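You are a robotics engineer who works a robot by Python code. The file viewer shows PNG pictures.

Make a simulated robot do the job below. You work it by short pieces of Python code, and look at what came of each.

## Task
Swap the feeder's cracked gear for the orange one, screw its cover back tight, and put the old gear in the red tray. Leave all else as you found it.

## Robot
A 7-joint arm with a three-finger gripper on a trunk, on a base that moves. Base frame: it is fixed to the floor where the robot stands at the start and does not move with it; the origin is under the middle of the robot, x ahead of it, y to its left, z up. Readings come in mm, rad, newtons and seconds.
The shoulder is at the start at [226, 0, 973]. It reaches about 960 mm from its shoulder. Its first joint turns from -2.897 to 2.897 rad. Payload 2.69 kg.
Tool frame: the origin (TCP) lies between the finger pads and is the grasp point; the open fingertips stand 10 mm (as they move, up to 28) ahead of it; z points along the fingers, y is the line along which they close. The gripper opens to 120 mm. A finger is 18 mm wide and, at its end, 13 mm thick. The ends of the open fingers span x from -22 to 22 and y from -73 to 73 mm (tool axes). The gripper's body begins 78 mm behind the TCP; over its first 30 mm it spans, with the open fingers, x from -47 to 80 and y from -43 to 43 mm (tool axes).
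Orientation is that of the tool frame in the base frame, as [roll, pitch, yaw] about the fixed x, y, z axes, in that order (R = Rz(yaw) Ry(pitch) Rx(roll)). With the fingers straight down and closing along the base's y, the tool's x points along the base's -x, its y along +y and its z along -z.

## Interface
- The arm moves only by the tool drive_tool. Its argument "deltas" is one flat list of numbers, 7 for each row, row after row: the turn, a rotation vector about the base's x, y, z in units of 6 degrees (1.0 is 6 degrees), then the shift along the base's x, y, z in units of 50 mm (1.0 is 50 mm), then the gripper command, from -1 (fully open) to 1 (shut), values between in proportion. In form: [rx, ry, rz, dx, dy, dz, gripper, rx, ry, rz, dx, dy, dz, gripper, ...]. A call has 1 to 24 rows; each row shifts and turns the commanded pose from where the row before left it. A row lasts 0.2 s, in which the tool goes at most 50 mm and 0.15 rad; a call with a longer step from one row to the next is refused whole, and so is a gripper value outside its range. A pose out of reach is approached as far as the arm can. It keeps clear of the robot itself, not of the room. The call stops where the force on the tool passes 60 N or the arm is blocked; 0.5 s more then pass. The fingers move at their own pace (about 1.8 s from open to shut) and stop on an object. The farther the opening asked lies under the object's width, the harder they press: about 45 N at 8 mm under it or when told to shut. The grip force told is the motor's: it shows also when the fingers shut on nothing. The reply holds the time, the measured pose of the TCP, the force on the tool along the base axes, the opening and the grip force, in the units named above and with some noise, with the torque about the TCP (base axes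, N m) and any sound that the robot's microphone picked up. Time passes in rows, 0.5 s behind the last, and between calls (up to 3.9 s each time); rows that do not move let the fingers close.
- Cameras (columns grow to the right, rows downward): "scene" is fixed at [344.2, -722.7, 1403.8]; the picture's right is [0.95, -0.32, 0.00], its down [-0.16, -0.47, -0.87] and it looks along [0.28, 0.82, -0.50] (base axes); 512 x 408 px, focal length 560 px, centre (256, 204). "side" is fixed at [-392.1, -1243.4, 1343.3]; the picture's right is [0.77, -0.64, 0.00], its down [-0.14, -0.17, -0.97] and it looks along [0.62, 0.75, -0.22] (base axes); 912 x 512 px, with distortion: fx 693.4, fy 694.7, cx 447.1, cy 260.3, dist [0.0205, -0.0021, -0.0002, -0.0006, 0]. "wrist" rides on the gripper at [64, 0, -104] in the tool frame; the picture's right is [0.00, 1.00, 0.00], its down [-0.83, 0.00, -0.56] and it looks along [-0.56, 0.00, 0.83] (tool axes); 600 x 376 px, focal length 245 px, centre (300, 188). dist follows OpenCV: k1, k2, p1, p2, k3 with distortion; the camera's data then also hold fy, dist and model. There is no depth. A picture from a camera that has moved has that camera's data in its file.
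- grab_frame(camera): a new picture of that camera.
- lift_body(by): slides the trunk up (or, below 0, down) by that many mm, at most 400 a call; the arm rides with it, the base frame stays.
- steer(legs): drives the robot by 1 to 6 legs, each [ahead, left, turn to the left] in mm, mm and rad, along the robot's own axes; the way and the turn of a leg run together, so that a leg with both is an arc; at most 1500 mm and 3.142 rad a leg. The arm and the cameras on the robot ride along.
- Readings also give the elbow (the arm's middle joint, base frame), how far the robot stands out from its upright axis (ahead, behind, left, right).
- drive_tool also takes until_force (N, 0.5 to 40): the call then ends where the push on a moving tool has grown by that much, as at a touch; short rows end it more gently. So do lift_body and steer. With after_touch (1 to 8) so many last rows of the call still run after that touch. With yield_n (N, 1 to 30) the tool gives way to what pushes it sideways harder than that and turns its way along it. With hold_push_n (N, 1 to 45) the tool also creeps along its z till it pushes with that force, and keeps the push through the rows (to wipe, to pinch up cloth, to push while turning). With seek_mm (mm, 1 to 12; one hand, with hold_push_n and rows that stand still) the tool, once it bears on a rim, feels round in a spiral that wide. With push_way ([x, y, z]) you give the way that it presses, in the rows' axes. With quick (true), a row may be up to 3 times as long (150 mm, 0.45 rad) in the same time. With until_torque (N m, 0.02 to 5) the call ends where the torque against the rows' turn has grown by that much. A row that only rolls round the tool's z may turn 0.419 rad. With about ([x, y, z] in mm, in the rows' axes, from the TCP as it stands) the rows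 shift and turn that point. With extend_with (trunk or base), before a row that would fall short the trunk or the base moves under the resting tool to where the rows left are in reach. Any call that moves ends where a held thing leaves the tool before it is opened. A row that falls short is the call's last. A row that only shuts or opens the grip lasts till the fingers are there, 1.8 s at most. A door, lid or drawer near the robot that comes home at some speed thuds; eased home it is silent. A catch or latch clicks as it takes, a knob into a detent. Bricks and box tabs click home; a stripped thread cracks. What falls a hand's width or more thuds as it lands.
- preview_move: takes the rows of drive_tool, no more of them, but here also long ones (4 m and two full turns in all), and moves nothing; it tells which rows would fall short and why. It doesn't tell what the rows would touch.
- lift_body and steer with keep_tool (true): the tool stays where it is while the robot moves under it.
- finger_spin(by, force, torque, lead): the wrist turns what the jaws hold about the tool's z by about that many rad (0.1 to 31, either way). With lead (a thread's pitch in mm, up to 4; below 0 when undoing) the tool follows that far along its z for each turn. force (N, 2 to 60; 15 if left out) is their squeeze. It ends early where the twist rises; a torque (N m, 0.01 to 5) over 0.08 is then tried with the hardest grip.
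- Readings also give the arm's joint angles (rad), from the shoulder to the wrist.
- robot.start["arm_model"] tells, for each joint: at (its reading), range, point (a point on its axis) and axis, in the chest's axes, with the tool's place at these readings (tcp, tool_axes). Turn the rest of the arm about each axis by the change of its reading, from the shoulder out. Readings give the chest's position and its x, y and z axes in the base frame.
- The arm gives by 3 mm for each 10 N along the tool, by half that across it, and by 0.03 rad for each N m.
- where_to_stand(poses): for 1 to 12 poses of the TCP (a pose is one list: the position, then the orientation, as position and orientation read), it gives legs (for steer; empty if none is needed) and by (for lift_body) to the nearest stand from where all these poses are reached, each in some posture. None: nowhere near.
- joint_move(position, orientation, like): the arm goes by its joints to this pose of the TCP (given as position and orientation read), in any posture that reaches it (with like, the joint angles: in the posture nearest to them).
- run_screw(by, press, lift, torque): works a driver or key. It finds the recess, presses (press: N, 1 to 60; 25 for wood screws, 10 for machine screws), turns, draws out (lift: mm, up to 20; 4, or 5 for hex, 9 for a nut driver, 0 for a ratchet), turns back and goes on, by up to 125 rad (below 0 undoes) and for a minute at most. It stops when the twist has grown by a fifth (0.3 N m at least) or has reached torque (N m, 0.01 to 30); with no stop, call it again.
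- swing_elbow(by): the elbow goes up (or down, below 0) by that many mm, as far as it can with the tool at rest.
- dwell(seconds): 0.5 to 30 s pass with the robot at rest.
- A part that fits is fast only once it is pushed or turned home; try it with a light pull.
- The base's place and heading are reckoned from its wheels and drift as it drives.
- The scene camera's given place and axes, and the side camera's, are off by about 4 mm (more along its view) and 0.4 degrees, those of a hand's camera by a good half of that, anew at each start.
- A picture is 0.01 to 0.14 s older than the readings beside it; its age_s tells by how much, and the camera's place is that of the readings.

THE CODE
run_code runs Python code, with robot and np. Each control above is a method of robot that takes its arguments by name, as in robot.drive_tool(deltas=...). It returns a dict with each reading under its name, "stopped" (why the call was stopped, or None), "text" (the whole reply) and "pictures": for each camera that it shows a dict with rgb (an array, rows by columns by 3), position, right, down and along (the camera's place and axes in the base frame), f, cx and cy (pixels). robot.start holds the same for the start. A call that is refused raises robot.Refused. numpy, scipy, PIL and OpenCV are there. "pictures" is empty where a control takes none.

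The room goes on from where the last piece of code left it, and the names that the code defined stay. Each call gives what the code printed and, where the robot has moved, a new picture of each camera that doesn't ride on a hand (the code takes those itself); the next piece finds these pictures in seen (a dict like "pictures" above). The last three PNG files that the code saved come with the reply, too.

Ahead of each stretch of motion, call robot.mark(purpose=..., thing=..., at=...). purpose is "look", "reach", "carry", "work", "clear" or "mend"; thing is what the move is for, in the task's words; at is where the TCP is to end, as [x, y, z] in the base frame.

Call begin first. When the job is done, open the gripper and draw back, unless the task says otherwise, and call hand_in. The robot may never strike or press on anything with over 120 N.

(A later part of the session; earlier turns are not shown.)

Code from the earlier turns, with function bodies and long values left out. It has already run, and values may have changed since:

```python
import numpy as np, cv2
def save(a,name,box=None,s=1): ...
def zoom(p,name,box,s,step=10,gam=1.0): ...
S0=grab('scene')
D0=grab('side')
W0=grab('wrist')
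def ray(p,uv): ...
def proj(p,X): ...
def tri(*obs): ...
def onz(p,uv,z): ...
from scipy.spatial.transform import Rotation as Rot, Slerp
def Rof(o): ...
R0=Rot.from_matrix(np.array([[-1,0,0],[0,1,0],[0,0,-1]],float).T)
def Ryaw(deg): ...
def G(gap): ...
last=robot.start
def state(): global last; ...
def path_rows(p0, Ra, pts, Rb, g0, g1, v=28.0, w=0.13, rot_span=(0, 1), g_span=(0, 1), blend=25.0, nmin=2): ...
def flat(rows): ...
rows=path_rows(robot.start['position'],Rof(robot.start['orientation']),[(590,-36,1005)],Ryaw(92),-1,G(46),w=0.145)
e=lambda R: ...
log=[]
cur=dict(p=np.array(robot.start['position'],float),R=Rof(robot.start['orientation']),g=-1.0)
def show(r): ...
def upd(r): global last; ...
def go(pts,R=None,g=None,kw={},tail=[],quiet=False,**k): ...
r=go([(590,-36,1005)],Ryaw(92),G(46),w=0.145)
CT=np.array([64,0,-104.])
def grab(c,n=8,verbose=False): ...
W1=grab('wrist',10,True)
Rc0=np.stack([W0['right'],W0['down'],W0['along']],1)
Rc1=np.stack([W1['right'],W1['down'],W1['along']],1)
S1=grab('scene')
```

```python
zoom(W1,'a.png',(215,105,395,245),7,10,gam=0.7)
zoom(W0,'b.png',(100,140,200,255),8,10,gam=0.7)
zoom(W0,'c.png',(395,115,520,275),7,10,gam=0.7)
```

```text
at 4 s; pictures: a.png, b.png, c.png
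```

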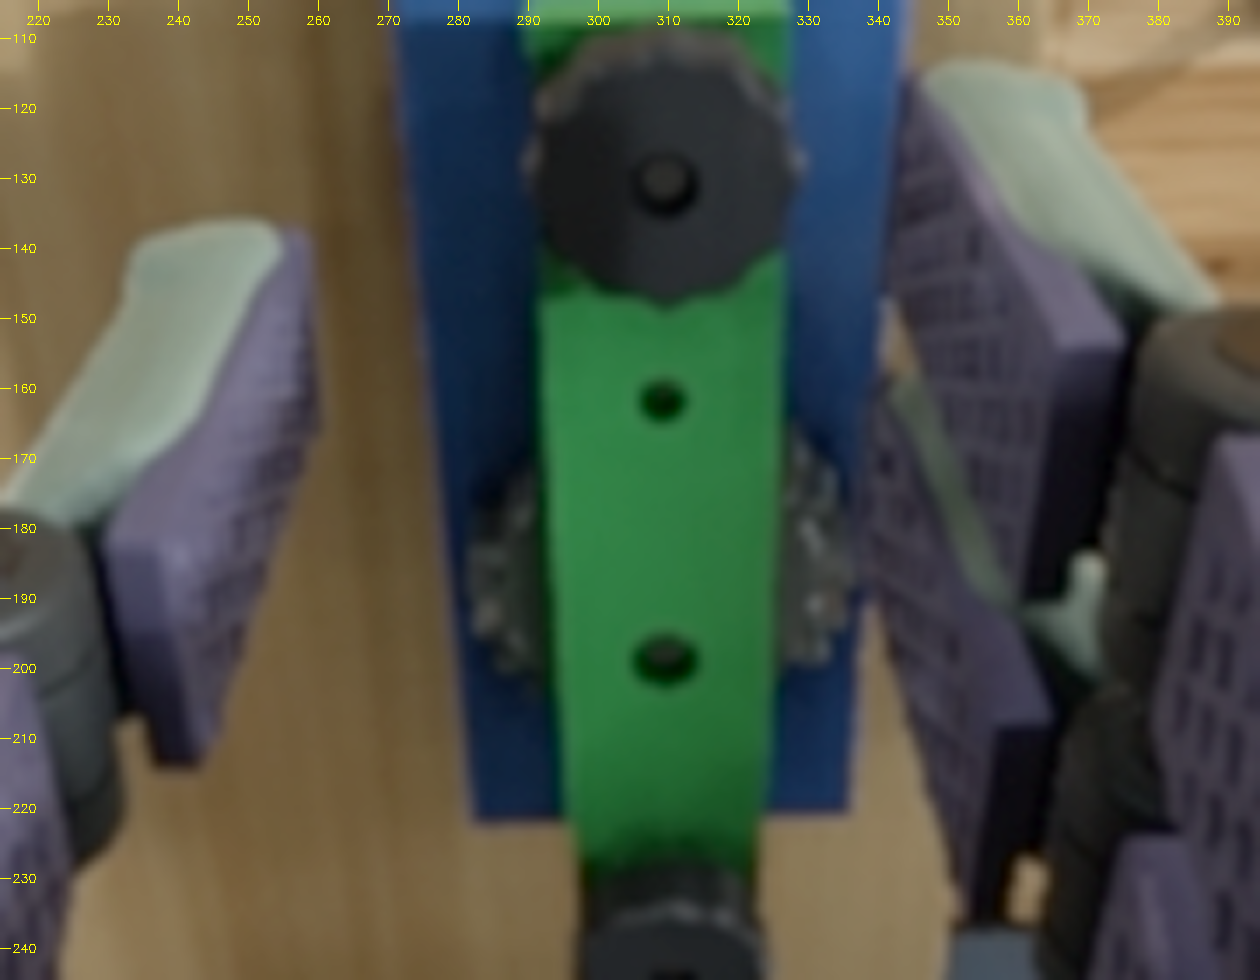

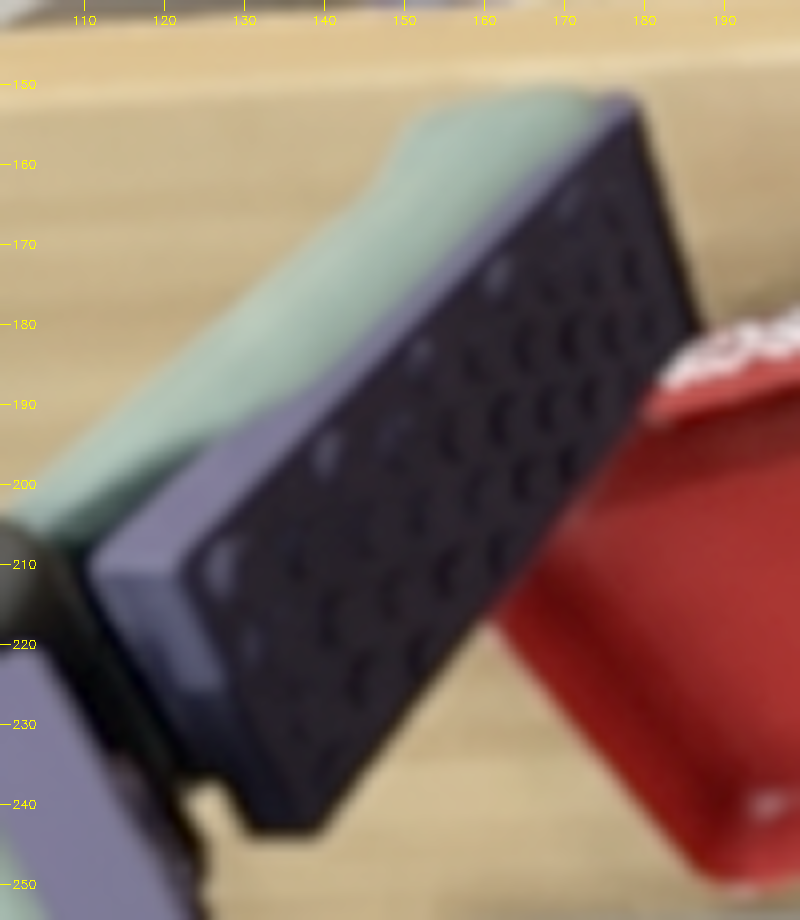

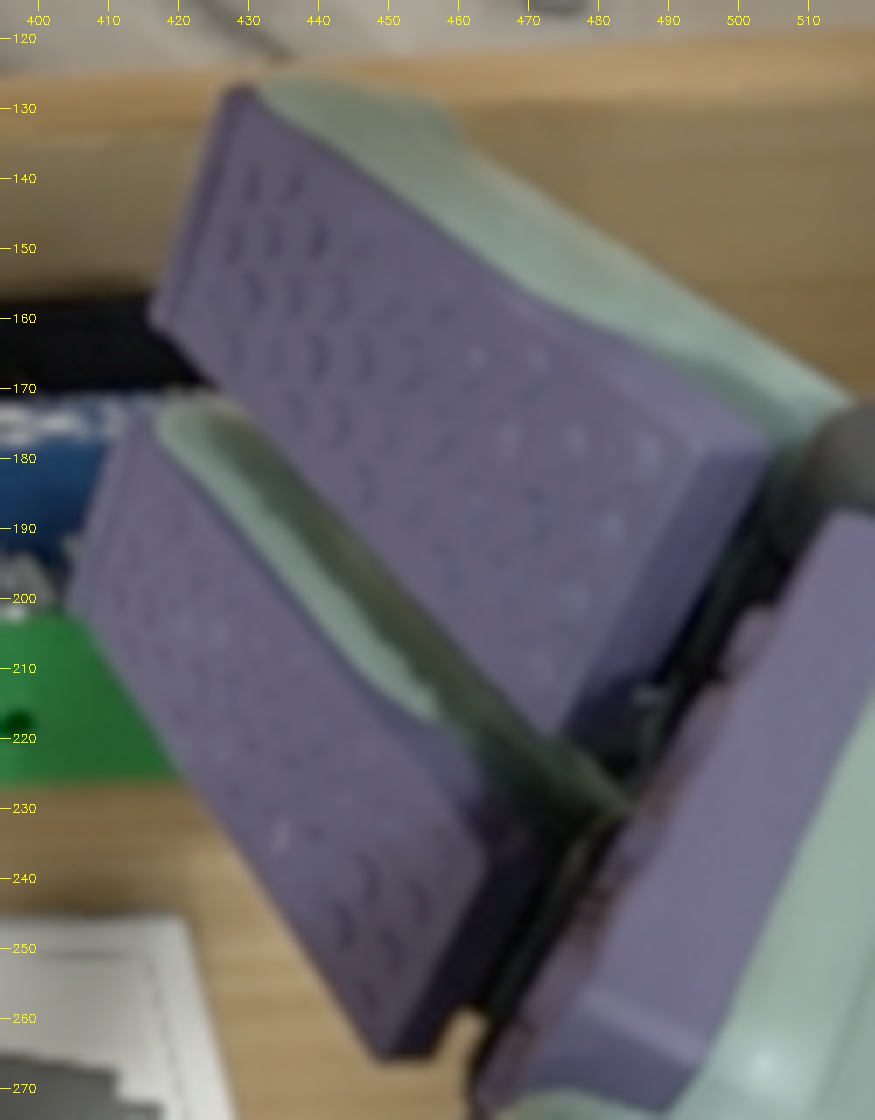

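```python
from scipy.optimize import least_squares
ca,sa=0.8315,0.5556
RCT=np.array([[0,1,0],[-ca,0,-sa],[-sa,0,ca]]).T; RCT=Rot.from_matrix(RCT).as_matrix()
def camR(p): return Rot.from_matrix(np.stack([p['right'],p['down'],p['along']],1)).as_matrix()
def toolpose(W):
    Rt=camR(W)@RCT.T; return W['position']-Rt@CT,Rt
for W in (W0,W1):
    p,R=toolpose(W); print(p.round(2),Rot.from_matrix(R).as_euler('xyz').round(4))
views={'W0':W0,'W1':W1,'S':S0,'D':D0}
obs={
 'nutR':{'W0':(370,229.6),'W1':(309.5,130.8),'S':(264.6,223.3)},
 'hole2':{'W0':(396.7,218),'W1':(309.1,161.7)},
 'hole1':{'W1':(309.5,198.8),'S':(249,210.8),'D':(425,278.2)},
 'nutL':{'W1':(310.7,244.8),'S':(240,191.6)},
 'tabA':{'W0':(327.5,174),'W1':(317.7,58.3),'S':(266,285.5)},
 'tabB':{'W0':(327.5,189.3),'W1':(292.7,59.5),'S':(279.7,281.5)},
 'screw':{'W0':(334.8,183.3),'W1':(305.5,70.8),'S':(270.5,277.5),'D':(451.2,316)},
 'blueA':{'W0':(351.5,182.3),'W1':(344.5,96),'S':(250,254.5),'D':(437.5,298.5)},
 'blueB':{'W0':(349,222.3),'W1':(270,98.3),'S':(285,246.3),'D':(456.5,294.5)},
 'blueC':{'W1':(336,220.7),'S':(222.5,215),'D':(401.5,288)},
 'grnA':{'W0':(355.7,211),'W1':(327.7,107),'S':(259.8,237.3)},
 'grnB':{'W0':(354.5,229),'W1':(289.2,108.3),'S':(275.5,233.5)},
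 'posterL':{'W0':(420.5,245.5),'S':(304.5,221)},
 'posterT':{'S':(391,71.5),'D':(493,189.5)},
 'posterR':{'W0':(154.5,257),'S':(457,389),'D':(586.5,334)},
}
# pad corners: (view, side, x, top?, uv)
pads=[('W0',-1,9,0,(179.3,151.5)),('W0',-1,-9,0,(187.5,182)),('W0',-1,9,1,(122,210.8)),('W0',-1,-9,1,(139.3,244)),
('W0',1,22,0,(426.5,127)),('W0',1,4,0,(415.7,160.5)),('W0',1,-4,0,(411,174)),('W0',1,-22,0,(404,200)),('W0',1,22,1,(494,178)),('W0',1,4,1,(473,221)),('W0',1,-4,1,(464,237)),('W0',1,-22,1,(448.5,266)),
('W1',-1,9,0,(259,137.5)),('W1',-1,-9,0,(260.7,166)),('W1',-1,9,1,(236.5,182)),('W1',-1,-9,1,(243.3,214.5)),
('W1',1,22,0,(343.5,115)),('W1',1,4,0,(340.5,146)),('W1',1,-4,0,(339,159)),('W1',1,22,1,(365.5,154)),('W1',1,4,1,(359.5,192)),('W1',1,-4,1,(356.7,208)),('W1',1,-22,1,(352,237))]
gaps={'W0':120.,'W1':46.}
def corr(p,d):
    q=dict(p); R=camR(p); R2=R@Rot.from_rotvec(d[3:6]).as_matrix()
    q['position']=p['position']+R@d[:3]; q['right'],q['down'],q['along']=R2.T; q['cx']=p['cx']-0.5; q['cy']=p['cy']-0.5
    return q
CAL={}
def BA(verbose=True,sp=0.4,sr=0.0015,extra=None):
    names=list(obs); wv=[v for v in views if v[0]=='W']; pv=sorted({p[0] for p in pads})
    X0=np.array([CAL.get('X',{}).get(n,None) if n in CAL.get('X',{}) else tri(*[(views[v],uv) for v,uv in obs[n].items()])[0] for n in names])
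    def unpack(x):
        i=18; dv={v:x[i+6*k:i+6*k+6] for k,v in enumerate(wv)}; i+=6*len(wv)
        zt={v:x[i+k] for k,v in enumerate(pv)}; i+=len(pv); fp=x[i:i+4]; i+=4
        X=dict(zip(names,x[i:].reshape(-1,3)))
        cams={v:corr(views[v],x[:6]+dv[v]) for v in wv}; cams['S']=corr(views['S'],x[6:12]); cams['D']=corr(views['D'],x[12:18])
        return cams,dv,zt,fp,X
    def res(x,det=False):
        cams,dv,zt,fp,X=unpack(x); r=[];D={}
        r+=list(x[:3]/1.8)+list(x[3:6]/0.004)+list(x[6:9]/4)+list(x[9:12]/0.006)+list(x[12:15]/4)+list(x[15:18]/0.006)
        for v in wv: r+=list(dv[v][:3]/sp)+list(dv[v][3:]/sr)
        for n in names:
            for v,uv in obs[n].items():
                ee=proj(cams[v],X[n])-uv; r+=list(ee/0.45); D[n,v]=ee.round(1).tolist()
        for v,s,xx,top,uv in pads:
            p,R=toolpose(views[v]); c=0 if s<0 else (13 if xx>0 else -13); xx2=c+(xx-c)*(1+fp[1])
            P=p+R@np.array([xx2,s*(gaps[v]/2+(fp[3] if top else fp[2])),zt[v]-top*fp[0]])
            ee=proj(corr(views[v],x[:6]),P)-uv; r+=list(ee/0.7); D[v,s,xx,top]=ee.round(1).tolist()
        r+=[fp[1]/0.1,fp[2]/1.,fp[3]/1.,(zt['W0']-10)/0.7]
        if extra: r+=list(extra(X,cams))
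        return D if det else np.array(r)
    x0=np.r_[np.zeros(18+6*len(wv)),[10 if v=='W0' else 26 for v in pv],[35,0,0,0],X0.ravel()]
    s=least_squares(res,x0,loss='soft_l1',f_scale=2.,x_scale='jac')
    cams,dv,zt,fp,X=unpack(s.x); CAL.update(w=s.x[:6],s=s.x[6:12],d=s.x[12:18],X=X,cams=cams)
    sd=np.sqrt(np.diag(np.linalg.inv(s.jac.T@s.jac))); sdX=sd[-3*len(names):].reshape(-1,3)
    print('cost',round(s.cost,1),'wrist',s.x[:6].round(4),'sd',sd[:6].round(4)); print('scene',s.x[6:12].round(4),'side',s.x[12:18].round(4)); print('tips',zt,fp.round(2))
    for k,n in enumerate(names): print(n,X[n].round(1),sdX[k].round(1))
    if verbose: print({k:v for k,v in res(s.x,True).items() if max(map(abs,v))>0.8}); print({v:d.round(3).tolist() for v,d in dv.items()})
BA()
```

```text
[ 477.85 -109.1  1026.93] [ 3.1406e+00  4.0000e-04 -3.1386e+00]
[ 590.68  -37.18 1006.27] [ 3.1363e+00 -2.0000e-03 -1.5321e+00]
cost 28.4 wrist [ 0.3608  0.2546  1.3566 -0.0029 -0.0022 -0.    ] sd [0.3339 0.4882 0.6978 0.0023 0.0024 0.0014]
scene [ 1.1345e+00 -1.5295e+00 -9.7350e-01 -1.5000e-03 -9.9000e-03 -5.0000e-04] side [-0.0706  1.005   0.2347  0.0044 -0.0032 -0.0014]
tips {'W0': np.float64(9.88336863735366), 'W1': np.float64(27.477304877647295)} [ 4.625e+01 -2.000e-02  3.600e-01  2.220e+00]
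nutR [583.8 -40.4 952.9] [0.5 0.6 1.2]
hole2 [581.7  -9.5 937.9] [0.6 0.7 1.3]
hole1 [579.4  25.5 939.2] [0.6 1.2 1.5]
nutL [576.5  65.4 954.7] [0.6 2.1 2. ]
tabA [574.9 -74.  861.2] [0.6 0.6 1.4]
tabB [597.6 -72.5 862.5] [0.6 0.6 1.5]
screw [585.6 -64.3 866.6] [0.6 0.6 1.4]
blueA [555.6 -53.9 910.7] [0.5 0.6 1.2]
blueB [613.9 -49.8 909.5] [0.6 0.6 1.4]
blueC [546.8  75.3 909.7] [0.7 1.4 1.6]
grnA [571.6 -52.8 938.7] [0.5 0.5 1.2]
grnB [597.9 -50.5 937.5] [0.6 0.6 1.3]
posterL [702.7  78.9 863.5] [1.8 1.8 2.2]
posterT [ 853.7   88.5 1124.1] [4.7 6.4 2.4]
posterR [ 728.5 -343.3  864.7] [1.2 1.1 1.5]
{('W0', -1, -9, 0): [1.3, -0.7], ('W0', -1, 9, 1): [-1.1, -0.9], ('W0', -1, -9, 1): [0.0, 1.0], ('W0', 1, -4, 0): [1.3, 0.0], ('W0', 1, 4, 1): [-0.5, -1.1], ('W0', 1, -22, 1): [-0.4, 0.9], ('W1', -1, 9, 0): [-0.9, 0.8], ('W1', -1, 9, 1): [0.9, 0.6], ('W1', -1, -9, 1): [-0.3, 1.1]}
{'W0': [-0.19, 0.034, -0.0, -0.0, -0.001, 0.001], 'W1': [0.031, 0.146, 0.129, -0.0, -0.0, 0.0]}
at 4 s; pictures: none, as the robot has not moved
```

```python
def sync(W,wt=0.5):
    p,R=toolpose(W); print('cam-derived',p.round(2),Rot.from_matrix(R).as_euler('xyz').round(4),'reading',last['position'],last['orientation'])
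    cur['p']=wt*p+(1-wt)*np.array(last['position']); cur['R']=Slerp([0,1],Rot.concatenate([Rof(last['orientation']),Rot.from_matrix(R)]))(wt)
sync(W1)
YAW=93.8
robot.mark(purpose='reach',thing='near thumb nut of the cover',at=[583.8,-40.4,969.5])
r=go([(583.8,-40.4,990),(583.8,-40.4,969.5)],Ryaw(YAW),G(38),v=12,blend=10,rot_span=(0,0.6))
W2=grab('wrist'); sync(W2); S2=grab('scene')
zoom(W2,'a.png',(220,20,380,280),4.5,10,gam=0.7)
zoom(S2,'b.png',(215,180,305,290),9,10,gam=0.7)
```

```text
cam-derived [ 590.68  -37.18 1006.27] [ 3.1363e+00 -2.0000e-03 -1.5321e+00] reading [591.7, -38.5, 1006.4] [3.136, -0.002, -1.537]
t: 5.2
position: [583.4, -39.1, 968.0]
orientation: [-3.137, 0.002, -1.507]
contact_force: [-0.2, -0.1, -0.2]
wrist_torque: [-0.02, 0.01, 0.01]
finger_gap: 38.3
grasp_force: 0.4
joint angles: [-1.079, 1.997, 1.134, 2.073, 0.99, 1.71, 0.375]
elbow: [404.5, 268.5, 1134.4]
joints allow a turn about the tool's z of: [2.793, -3.491]
trunk travel left (down, up): [-550.0, 63.0]
robot x, y, heading: [0.1, -2.6, -0.006]
stands out: [632.0, 306.0, 336.0, 306.0]
chest position: [125.8, 0.3, 972.2]
chest axes: [[1.0, 0.0, 0.0], [0.0, 1.0, 0.0], [0.0, 0.0, 1.0]]
cam-derived [583.38 -37.16 969.1 ] [-3.1377e+00  1.6000e-03 -1.5018e+00] reading [583.4, -39.1, 968.0] [-3.137, 0.002, -1.507]
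at 5 s; pictures: scene, side, a.png, b.png
```

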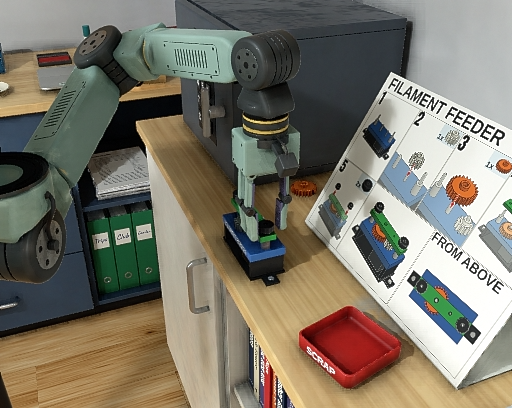

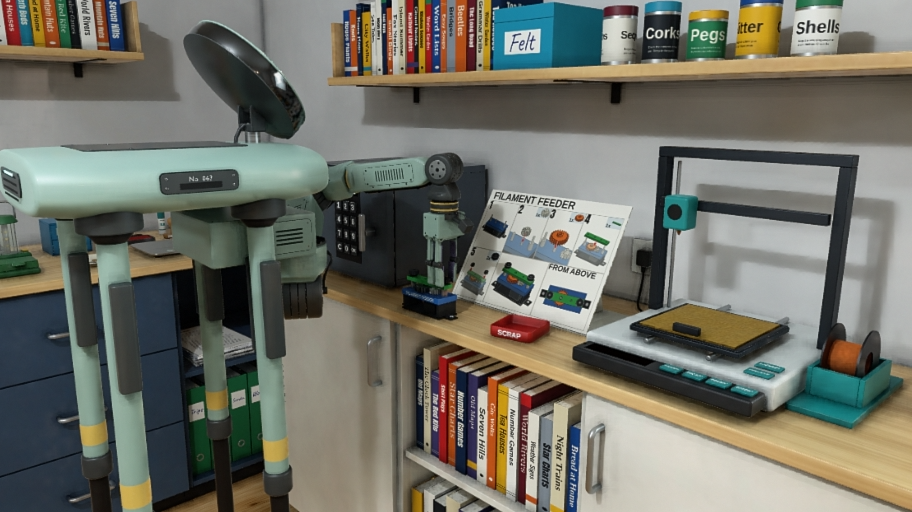

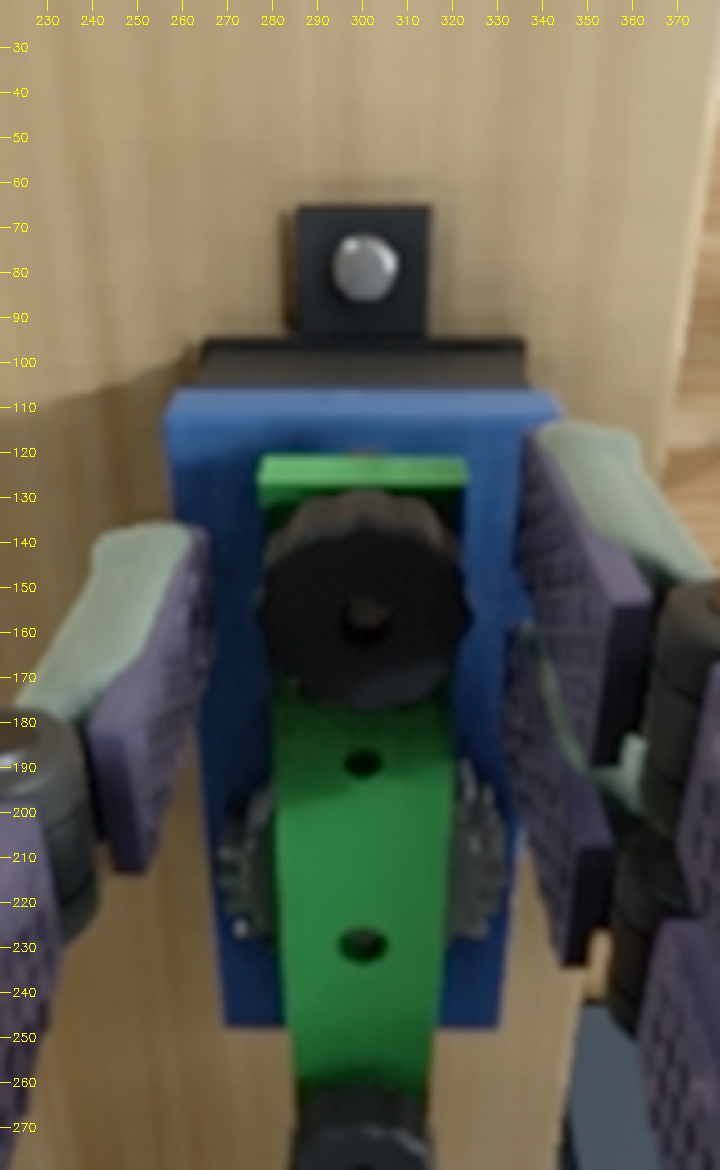

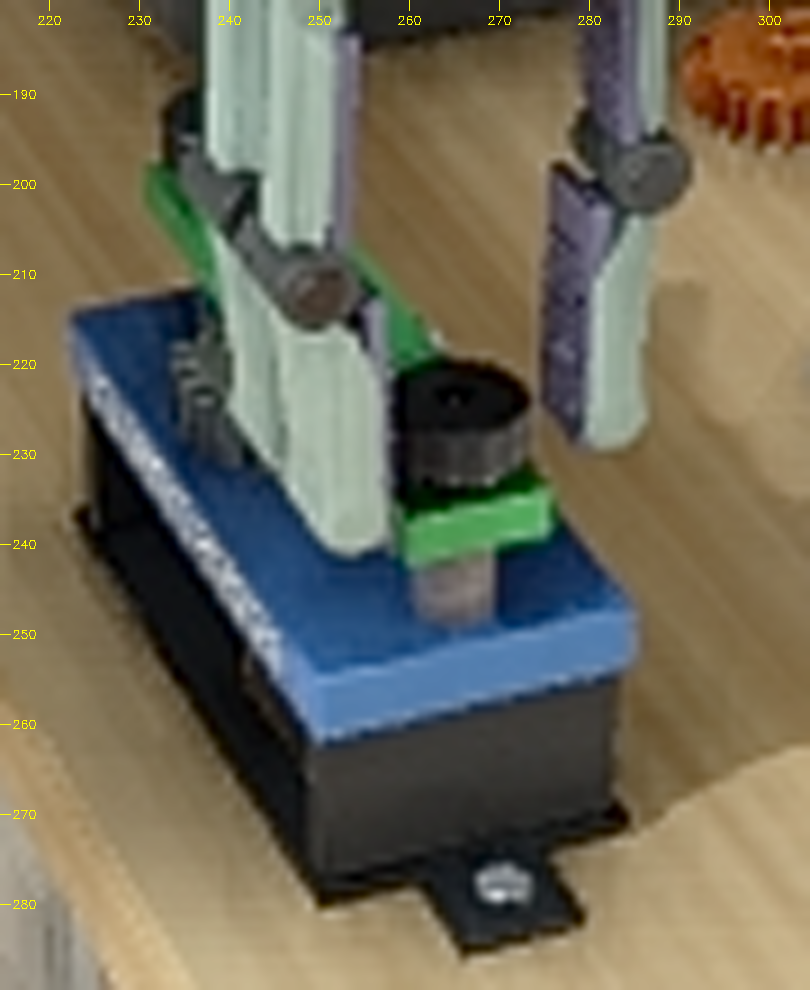

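```python
zoom(W2,'a.png',(245,55,365,185),9,10,gam=0.6)
zoom(W2,'b.png',(235,180,365,300),9,10,gam=0.6)
```

```text
at 5 s; pictures: a.png, b.png
```

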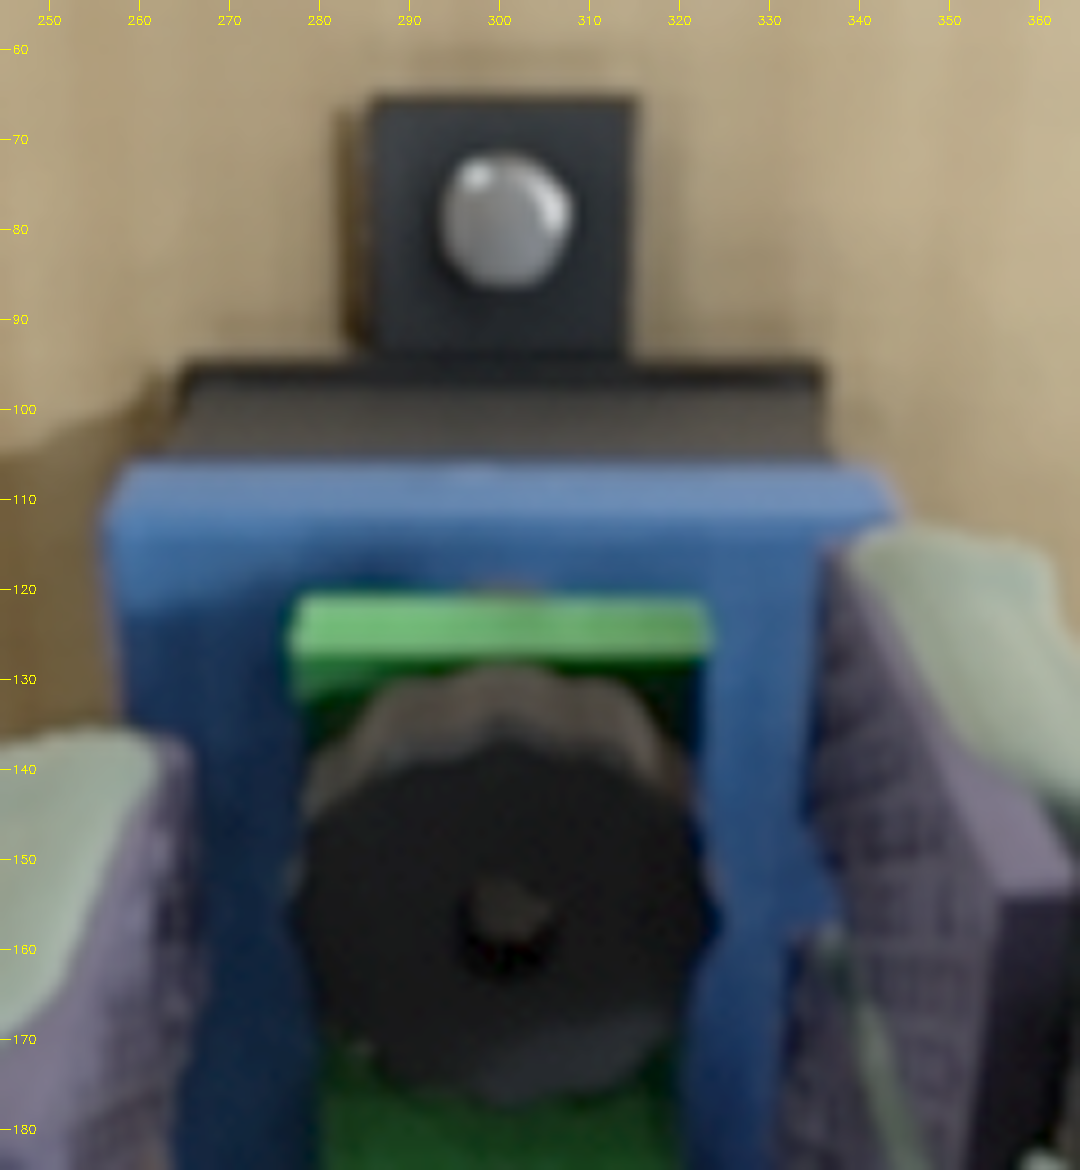

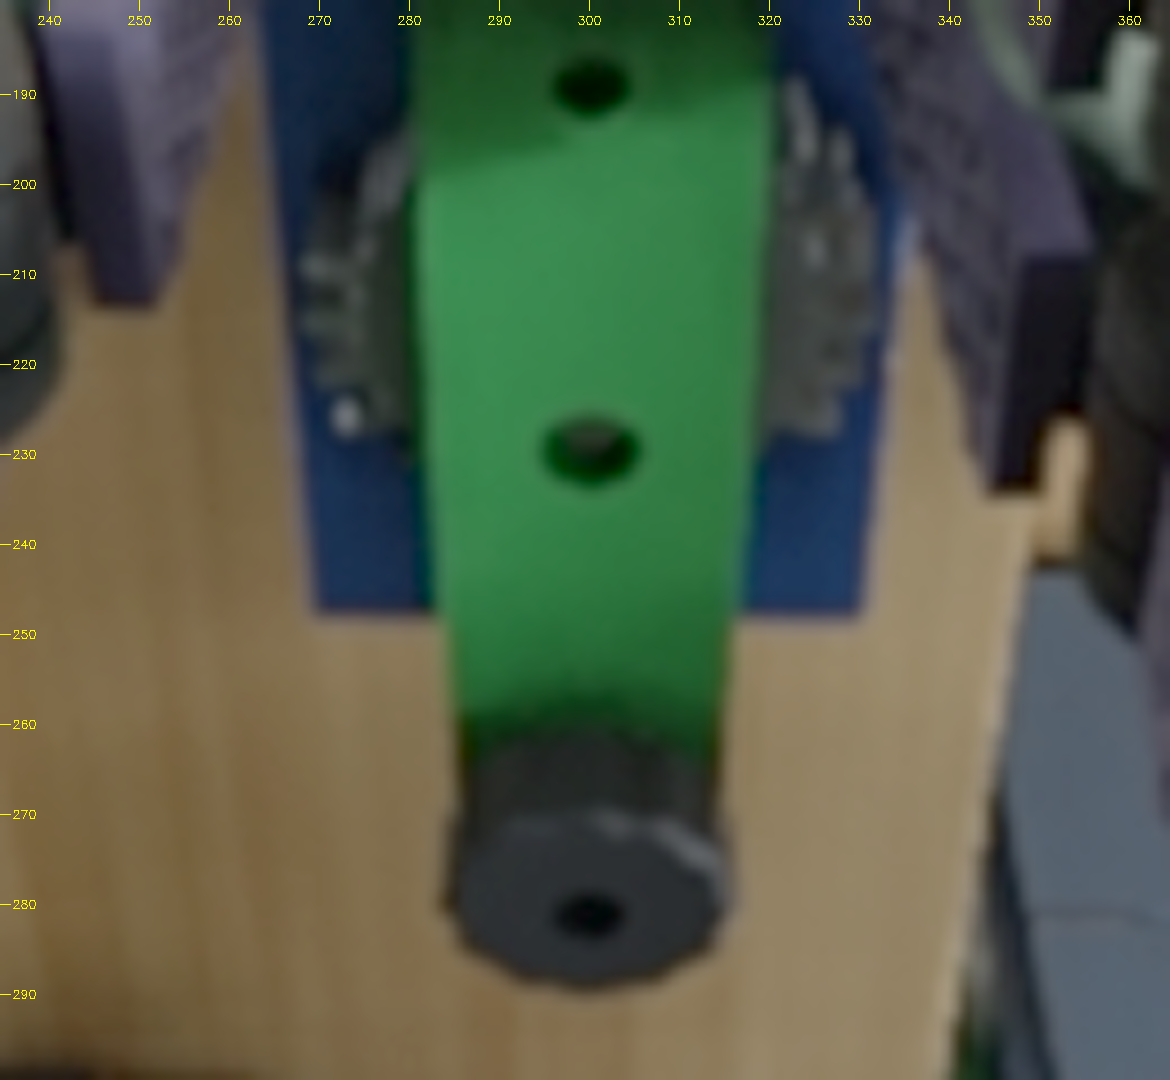

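```python
views['W2']=W2; gaps['W2']=38.2
for n,uv in dict(nutR=(300.6,157.3),hole2=(300.1,189.0),hole1=(300.1,229.6),nutL=(300.0,281.2),tabA=(315.3,65.2),tabB=(285.7,65.2),screw=(300.7,79),blueB=(256,112),blueC=(330.5,248),grnA=(323.7,127.4),grnB=(276.5,127.4)).items(): obs[n]['W2']=uv
obs['blueD']={'W1':(282,222),'W2':(269.2,248)}
pads+=[('W2',-1,9,0,(265.7,137)),('W2',-1,-9,0,(267.3,165.5)),('W2',-1,-9,1,(251.7,213.7)),('W2',1,22,0,(336,115)),('W2',1,4,0,(333.7,146)),('W2',1,-4,0,(332.5,159)),('W2',1,22,1,(355.5,153.7)),('W2',1,-4,1,(348.3,208)),('W2',1,-22,1,(344,234.5))]
def extra(X,cams):
    r=[(X['hole1'][2]-X['hole2'][2])/0.3,(X['grnA'][2]-X['hole2'][2])/0.4,(X['grnB'][2]-X['hole2'][2])/0.4,(X['nutR'][2]-X['nutL'][2])/0.3]
    r+=[(X['blueA'][2]-X[k][2])/0.5 for k in ('blueB','blueC','blueD')]+[(X['tabA'][2]-X['tabB'][2])/0.4]
    return r
BA(extra=extra)
p,R=toolpose(W2); print('nut in tool',R.T@(CAL['X']['nutR']-p))
```

```text
cost 40.0 wrist [ 2.6640e-01  2.2790e-01  1.2081e+00 -3.1000e-03 -1.7000e-03 -6.0000e-04] sd [0.2988 0.4724 0.6616 0.0021 0.0022 0.0013]
scene [ 1.2495e+00 -1.6307e+00 -4.2320e-01 -1.3000e-03 -1.0600e-02 -1.7000e-03] side [-0.1537  1.1347  0.5562  0.0046 -0.0035 -0.0023]
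tips {'W0': np.float64(9.889593698251929), 'W1': np.float64(27.54140384902991), 'W2': np.float64(28.032428327507713)} [ 4.624e+01 -3.000e-02  4.300e-01  2.310e+00]
nutR [583.4 -40.4 953.5] [0.4 0.5 1.1]
hole2 [581.4  -9.6 938.6] [0.4 0.6 1. ]
hole1 [579.   26.4 938.7] [0.4 0.8 1.1]
nutL [576.1  67.3 953.5] [0.5 1.1 1.1]
tabA [574.6 -73.9 862.2] [0.5 0.5 1.3]
tabB [597.3 -72.2 862.4] [0.5 0.5 1.3]
screw [585.2 -64.1 867.1] [0.5 0.5 1.3]
blueA [555.4 -53.7 910.6] [0.4 0.5 1.1]
blueB [613.5 -49.7 910.3] [0.5 0.5 1.1]
blueC [546.5  75.2 910.4] [0.5 1.  1.2]
grnA [571.3 -52.6 938.8] [0.4 0.4 1. ]
grnB [597.6 -50.5 938.4] [0.4 0.5 1.1]
posterL [702.   79.  864.2] [1.7 1.8 2.1]
posterT [ 852.4   88.4 1124.6] [4.6 6.2 2.3]
posterR [ 728.4 -342.7  865.2] [1.1 1.  1.4]
blueD [604.7  79.2 910.6] [0.6 1.1 1.2]
{('W0', -1, -9, 0): [1.3, -0.8], ('W0', -1, 9, 1): [-0.9, -1.0], ('W0', 1, 4, 0): [0.9, -0.5], ('W0', 1, -4, 0): [1.3, 0.2], ('W0', 1, 4, 1): [-0.5, -1.1], ('W1', -1, 9, 0): [-0.9, 0.8], ('W1', -1, 9, 1): [1.0, 0.6], ('W1', -1, -9, 1): [-0.3, 0.9], ('W2', -1, 9, 0): [-0.6, 1.0], ('W2', -1, -9, 1): [0.1, 1.0], ('W2', 1, -4, 1): [-0.4, -1.2], ('W2', 1, -22, 1): [-0.1, 1.0]}
{'W0': [-0.133, 0.051, -0.05, -0.0, -0.001, 0.001], 'W1': [0.256, 0.344, 0.086, -0.001, 0.0, 0.001], 'W2': [-0.222, -0.271, 0.044, 0.001, -0.0, -0.0]}
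nut in tool [ 3.25216829  0.28240729 15.61946293]
at 5 s; pictures: none, as the robot has not moved
```

```python
def upd(r):
    global last
    last=r; log.append({k:v for k,v in r.items() if k!='pictures'})
def go(pts,R=None,g=None,kw={},tail=[],head=[],quiet=False,**k):
    # cur is the commanded pose, kept by adding up the rows
    R=cur['R'] if R is None else R; g=cur['g'] if g is None else g
    g0=head[-1][6] if head else cur['g']
    rows=head+path_rows(cur['p'],cur['R'],pts,R,g0,g,**k)+tail
    assert len(rows)<=24,len(rows)
    r=robot.drive_tool(deltas=flat(rows),**kw); upd(r); cur['g']=rows[-1][6]
    if r['stopped'] is None: cur['p']=np.array(pts[-1],float); cur['R']=R
    else: cur['p']=np.array(r['position'],float); cur['R']=Rof(r['orientation'])
    if not quiet: brief(r)
    return r
def brief(r):
    print('\n'.join(l for l in r['text'].split('\n') if not l.startswith(('trunk travel','robot x','stands out','chest','joints allow','at '))))
def sync(W):
    p,R=toolpose(W); cur['p']=p; cur['R']=Rot.from_matrix(R)
def look(n=6):
    W=grab('wrist',n); p,R=toolpose(W); d=(Rot.from_matrix(R)*cur['R'].inv()).as_rotvec()
    print('measured',p.round(2),'minus commanded',(p-cur['p']).round(2),d.round(4),'tool z',R[:,2].round(4)); return W
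def wc(W): return corr(W,CAL['w'])
sync(W2)
NR=CAL['X']['nutR'].copy(); NL=CAL['X']['nutL'].copy()
robot.mark(purpose='reach',thing='near thumb nut of the cover',at=[583.4,-40.4,969.6])
r=go([(NR[0],NR[1],969.6)],Ryaw(YAW),G(32),nmin=2)
W3=look(); zoom(W3,'a.png',(245,95,365,215),8,10,gam=0.6)
print(proj(wc(W3),NR), proj(wc(W3),toolpose(W3)[0]+toolpose(W3)[1]@np.array([0,0,toolpose(W3)[0][2]-NR[2]])))
```

```text
t: 5.8
position: [582.9, -41.6, 967.7]
orientation: [-3.137, 0.002, -1.507]
contact_force: [1.1, 0.3, -0.2]
wrist_torque: [-0.04, 0.01, 0.01]
finger_gap: 32.5
grasp_force: 0.0
joint angles: [-1.073, 2.002, 1.133, 2.073, 0.984, 1.709, 0.367]
elbow: [405.4, 265.7, 1138.1]
measured [583.02 -41.97 969.86] minus commanded [-0.36 -1.58  0.26] [ 0.0027 -0.0029  0.0021] tool z [ 0.0029  0.0027 -1.    ]
[298.70239556 163.79923553] [299.45072763 161.37240904]
at 6 s; pictures: scene, side, a.png
```

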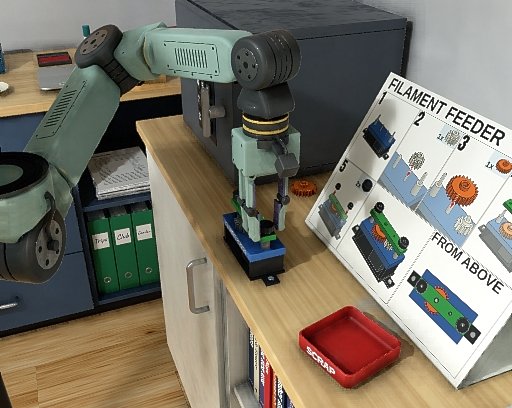

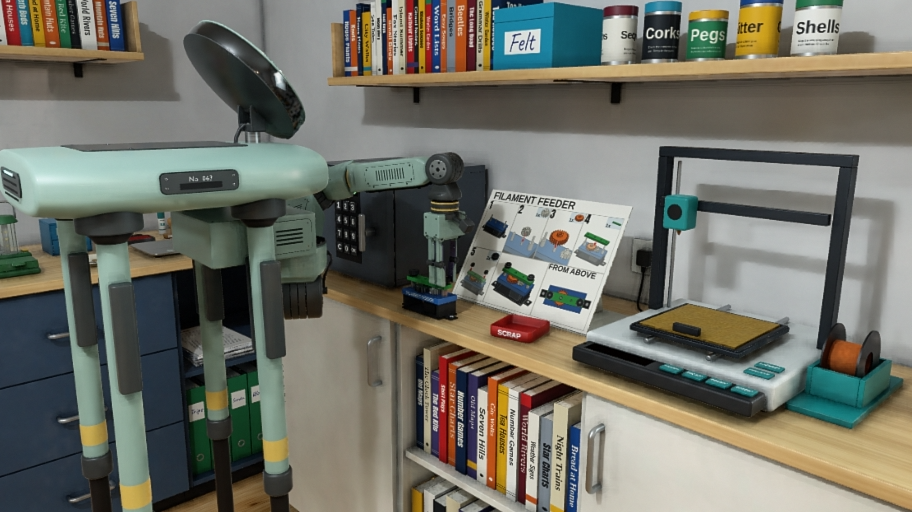

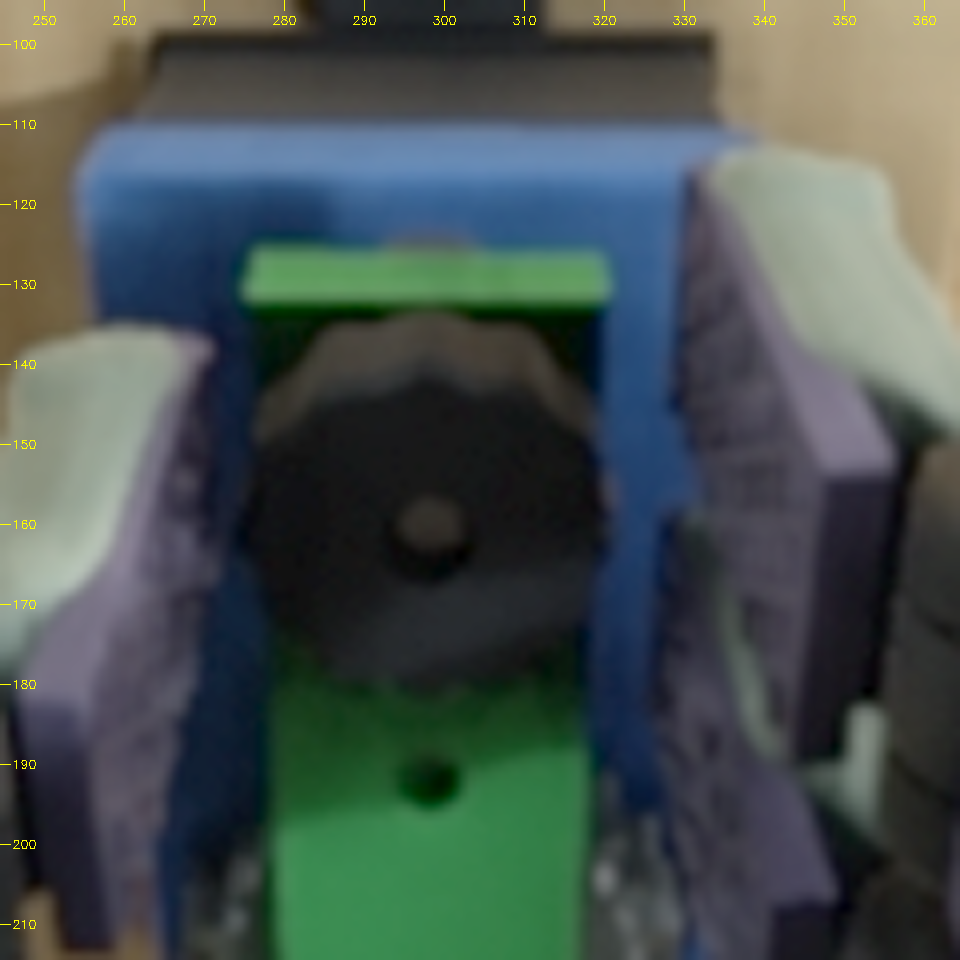

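```python
robot.mark(purpose='work',thing='near thumb nut of the cover',at=[583.4,-40.4,972])
r=robot.finger_spin(by=-12.6,force=20,torque=1.0,lead=-1.0); upd(r); brief(r)
W4=look(); S4=grab('scene')
zoom(W4,'a.png',(240,95,360,215),8,10,gam=0.6)
zoom(S4,'b.png',(225,190,305,270),11,10,gam=0.7)
```

```text
t: 72.3
position: [584.5, -40.6, 971.9]
orientation: [-3.137, 0.0, -3.041]
contact_force: [0.0, -0.2, -1.4]
mean force: [-0.03, -0.05, 0.0]
wrist_torque: [0.03, 0.01, 0.02]
finger_gap: 37.6
grasp_force: 0.0
joint angles: [-0.897, 1.693, 0.974, 2.07, 1.143, 2.012, 1.731]
elbow: [471.2, 257.2, 1035.1]
fingers rolled: -11.048
strokes: 6
measured [585.15 -39.89 972.34] minus commanded [1.77 0.51 2.74] [-0.0035 -0.0051 -1.5293] tool z [ 0.0012 -0.0055 -1.    ]
at 72 s; pictures: scene, side, a.png, b.png
```

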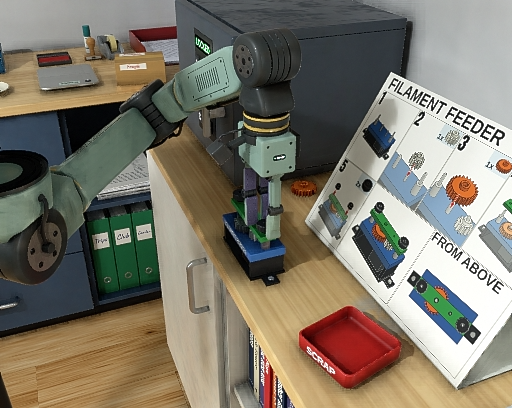

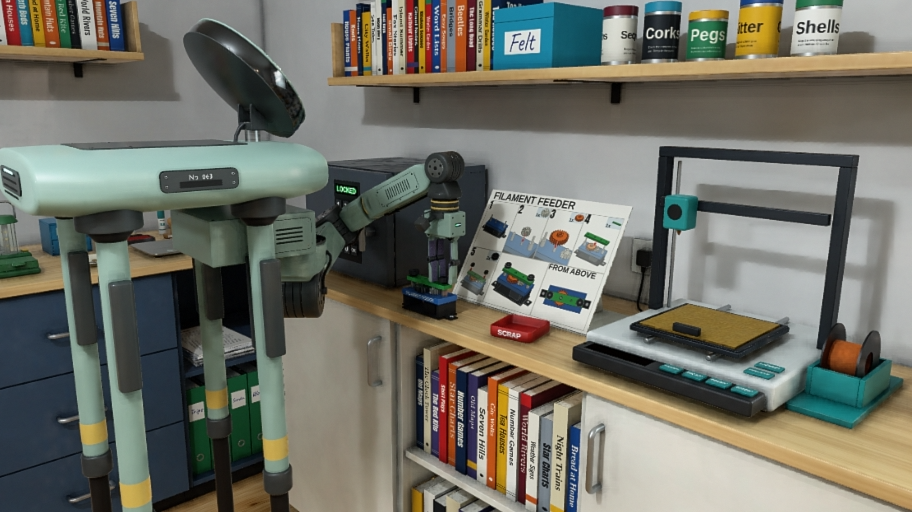

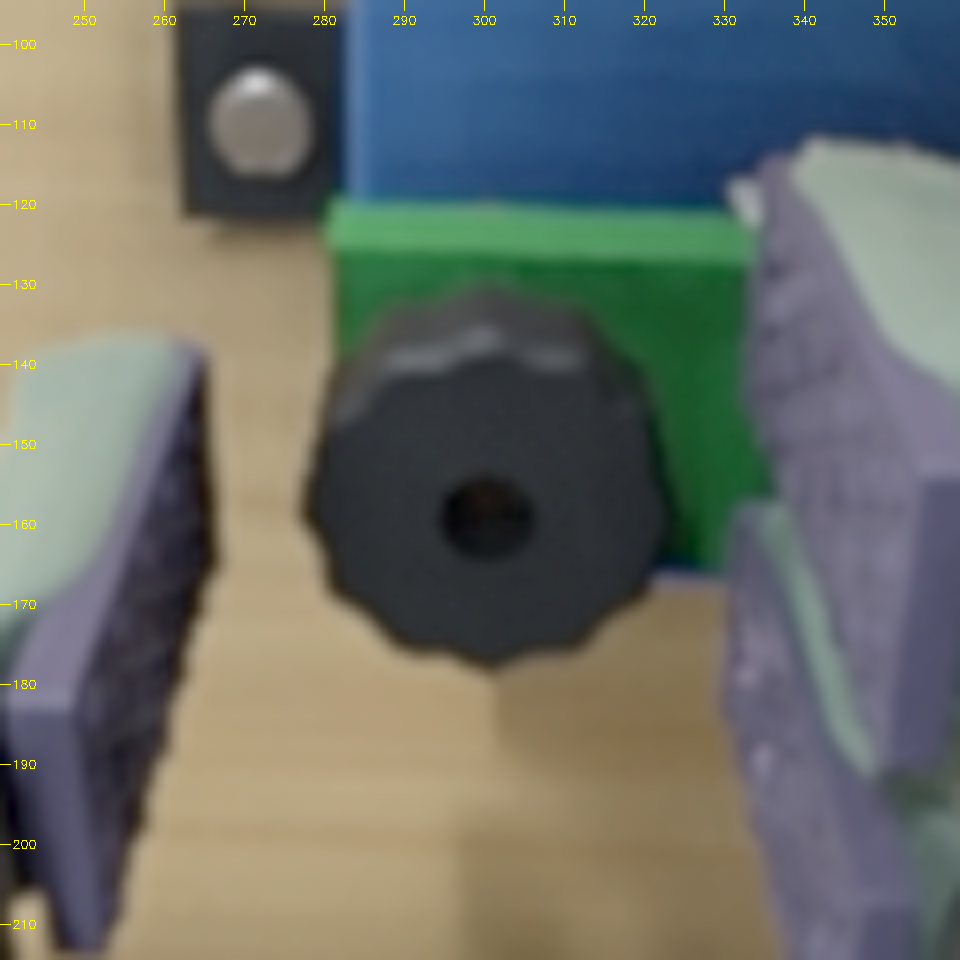

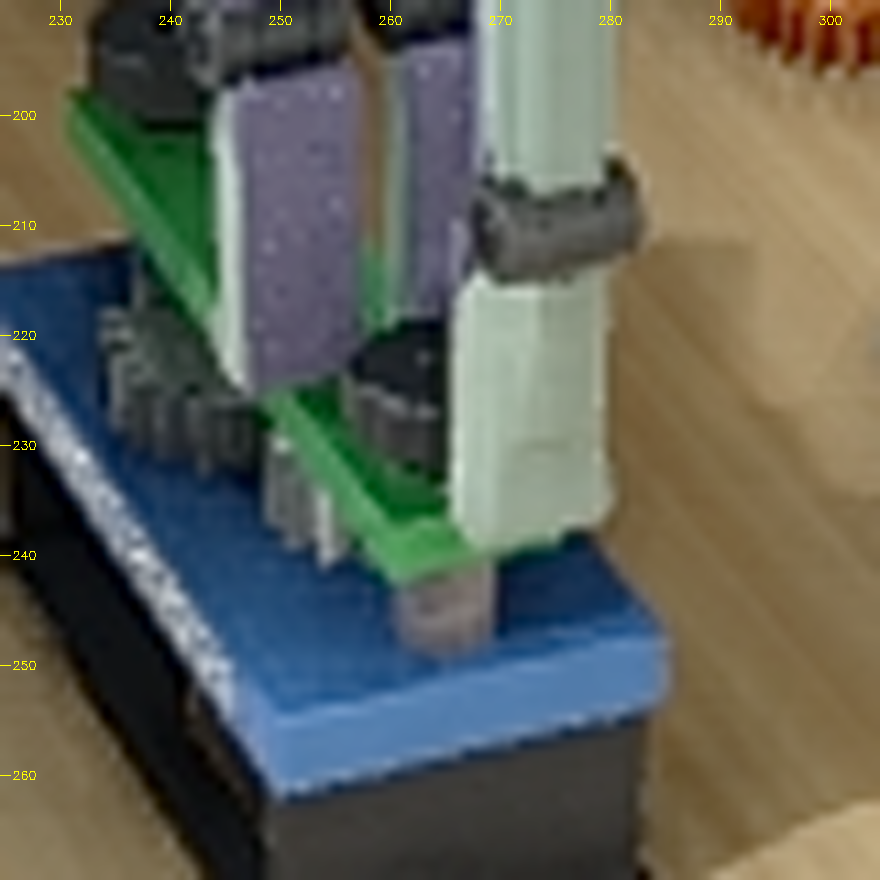

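```python
robot.mark(purpose='work',thing='near thumb nut of the cover',at=[583.4,-40.4,978])
r=robot.finger_spin(by=-31,force=15,lead=-1.0); upd(r); brief(r)
W5=look(); S5=grab('scene')
zoom(W5,'a.png',(240,95,360,215),8,10,gam=0.6)
zoom(S5,'b.png',(225,185,305,265),11,10,gam=0.7)
```

```text
t: 140.8
position: [583.7, -41.0, 972.9]
orientation: [-3.131, -0.002, -3.073]
contact_force: [-0.9, -0.4, -0.3]
mean force: [0.08, -0.57, 0.28]
wrist_torque: [-0.01, 0.02, -0.01]
finger_gap: 37.6
grasp_force: 0.0
joint angles: [-0.899, 1.688, 0.974, 2.073, 1.143, 2.011, 1.765]
elbow: [470.5, 260.1, 1039.1]
fingers rolled: -12.549
strokes: 7
measured [583.9  -40.12 974.04] minus commanded [0.52 0.27 4.44] [-0.0078 -0.0073 -1.5655] tool z [-3.0e-04 -9.6e-03 -1.0e+00]
at 141 s; pictures: scene, side, a.png, b.png
```

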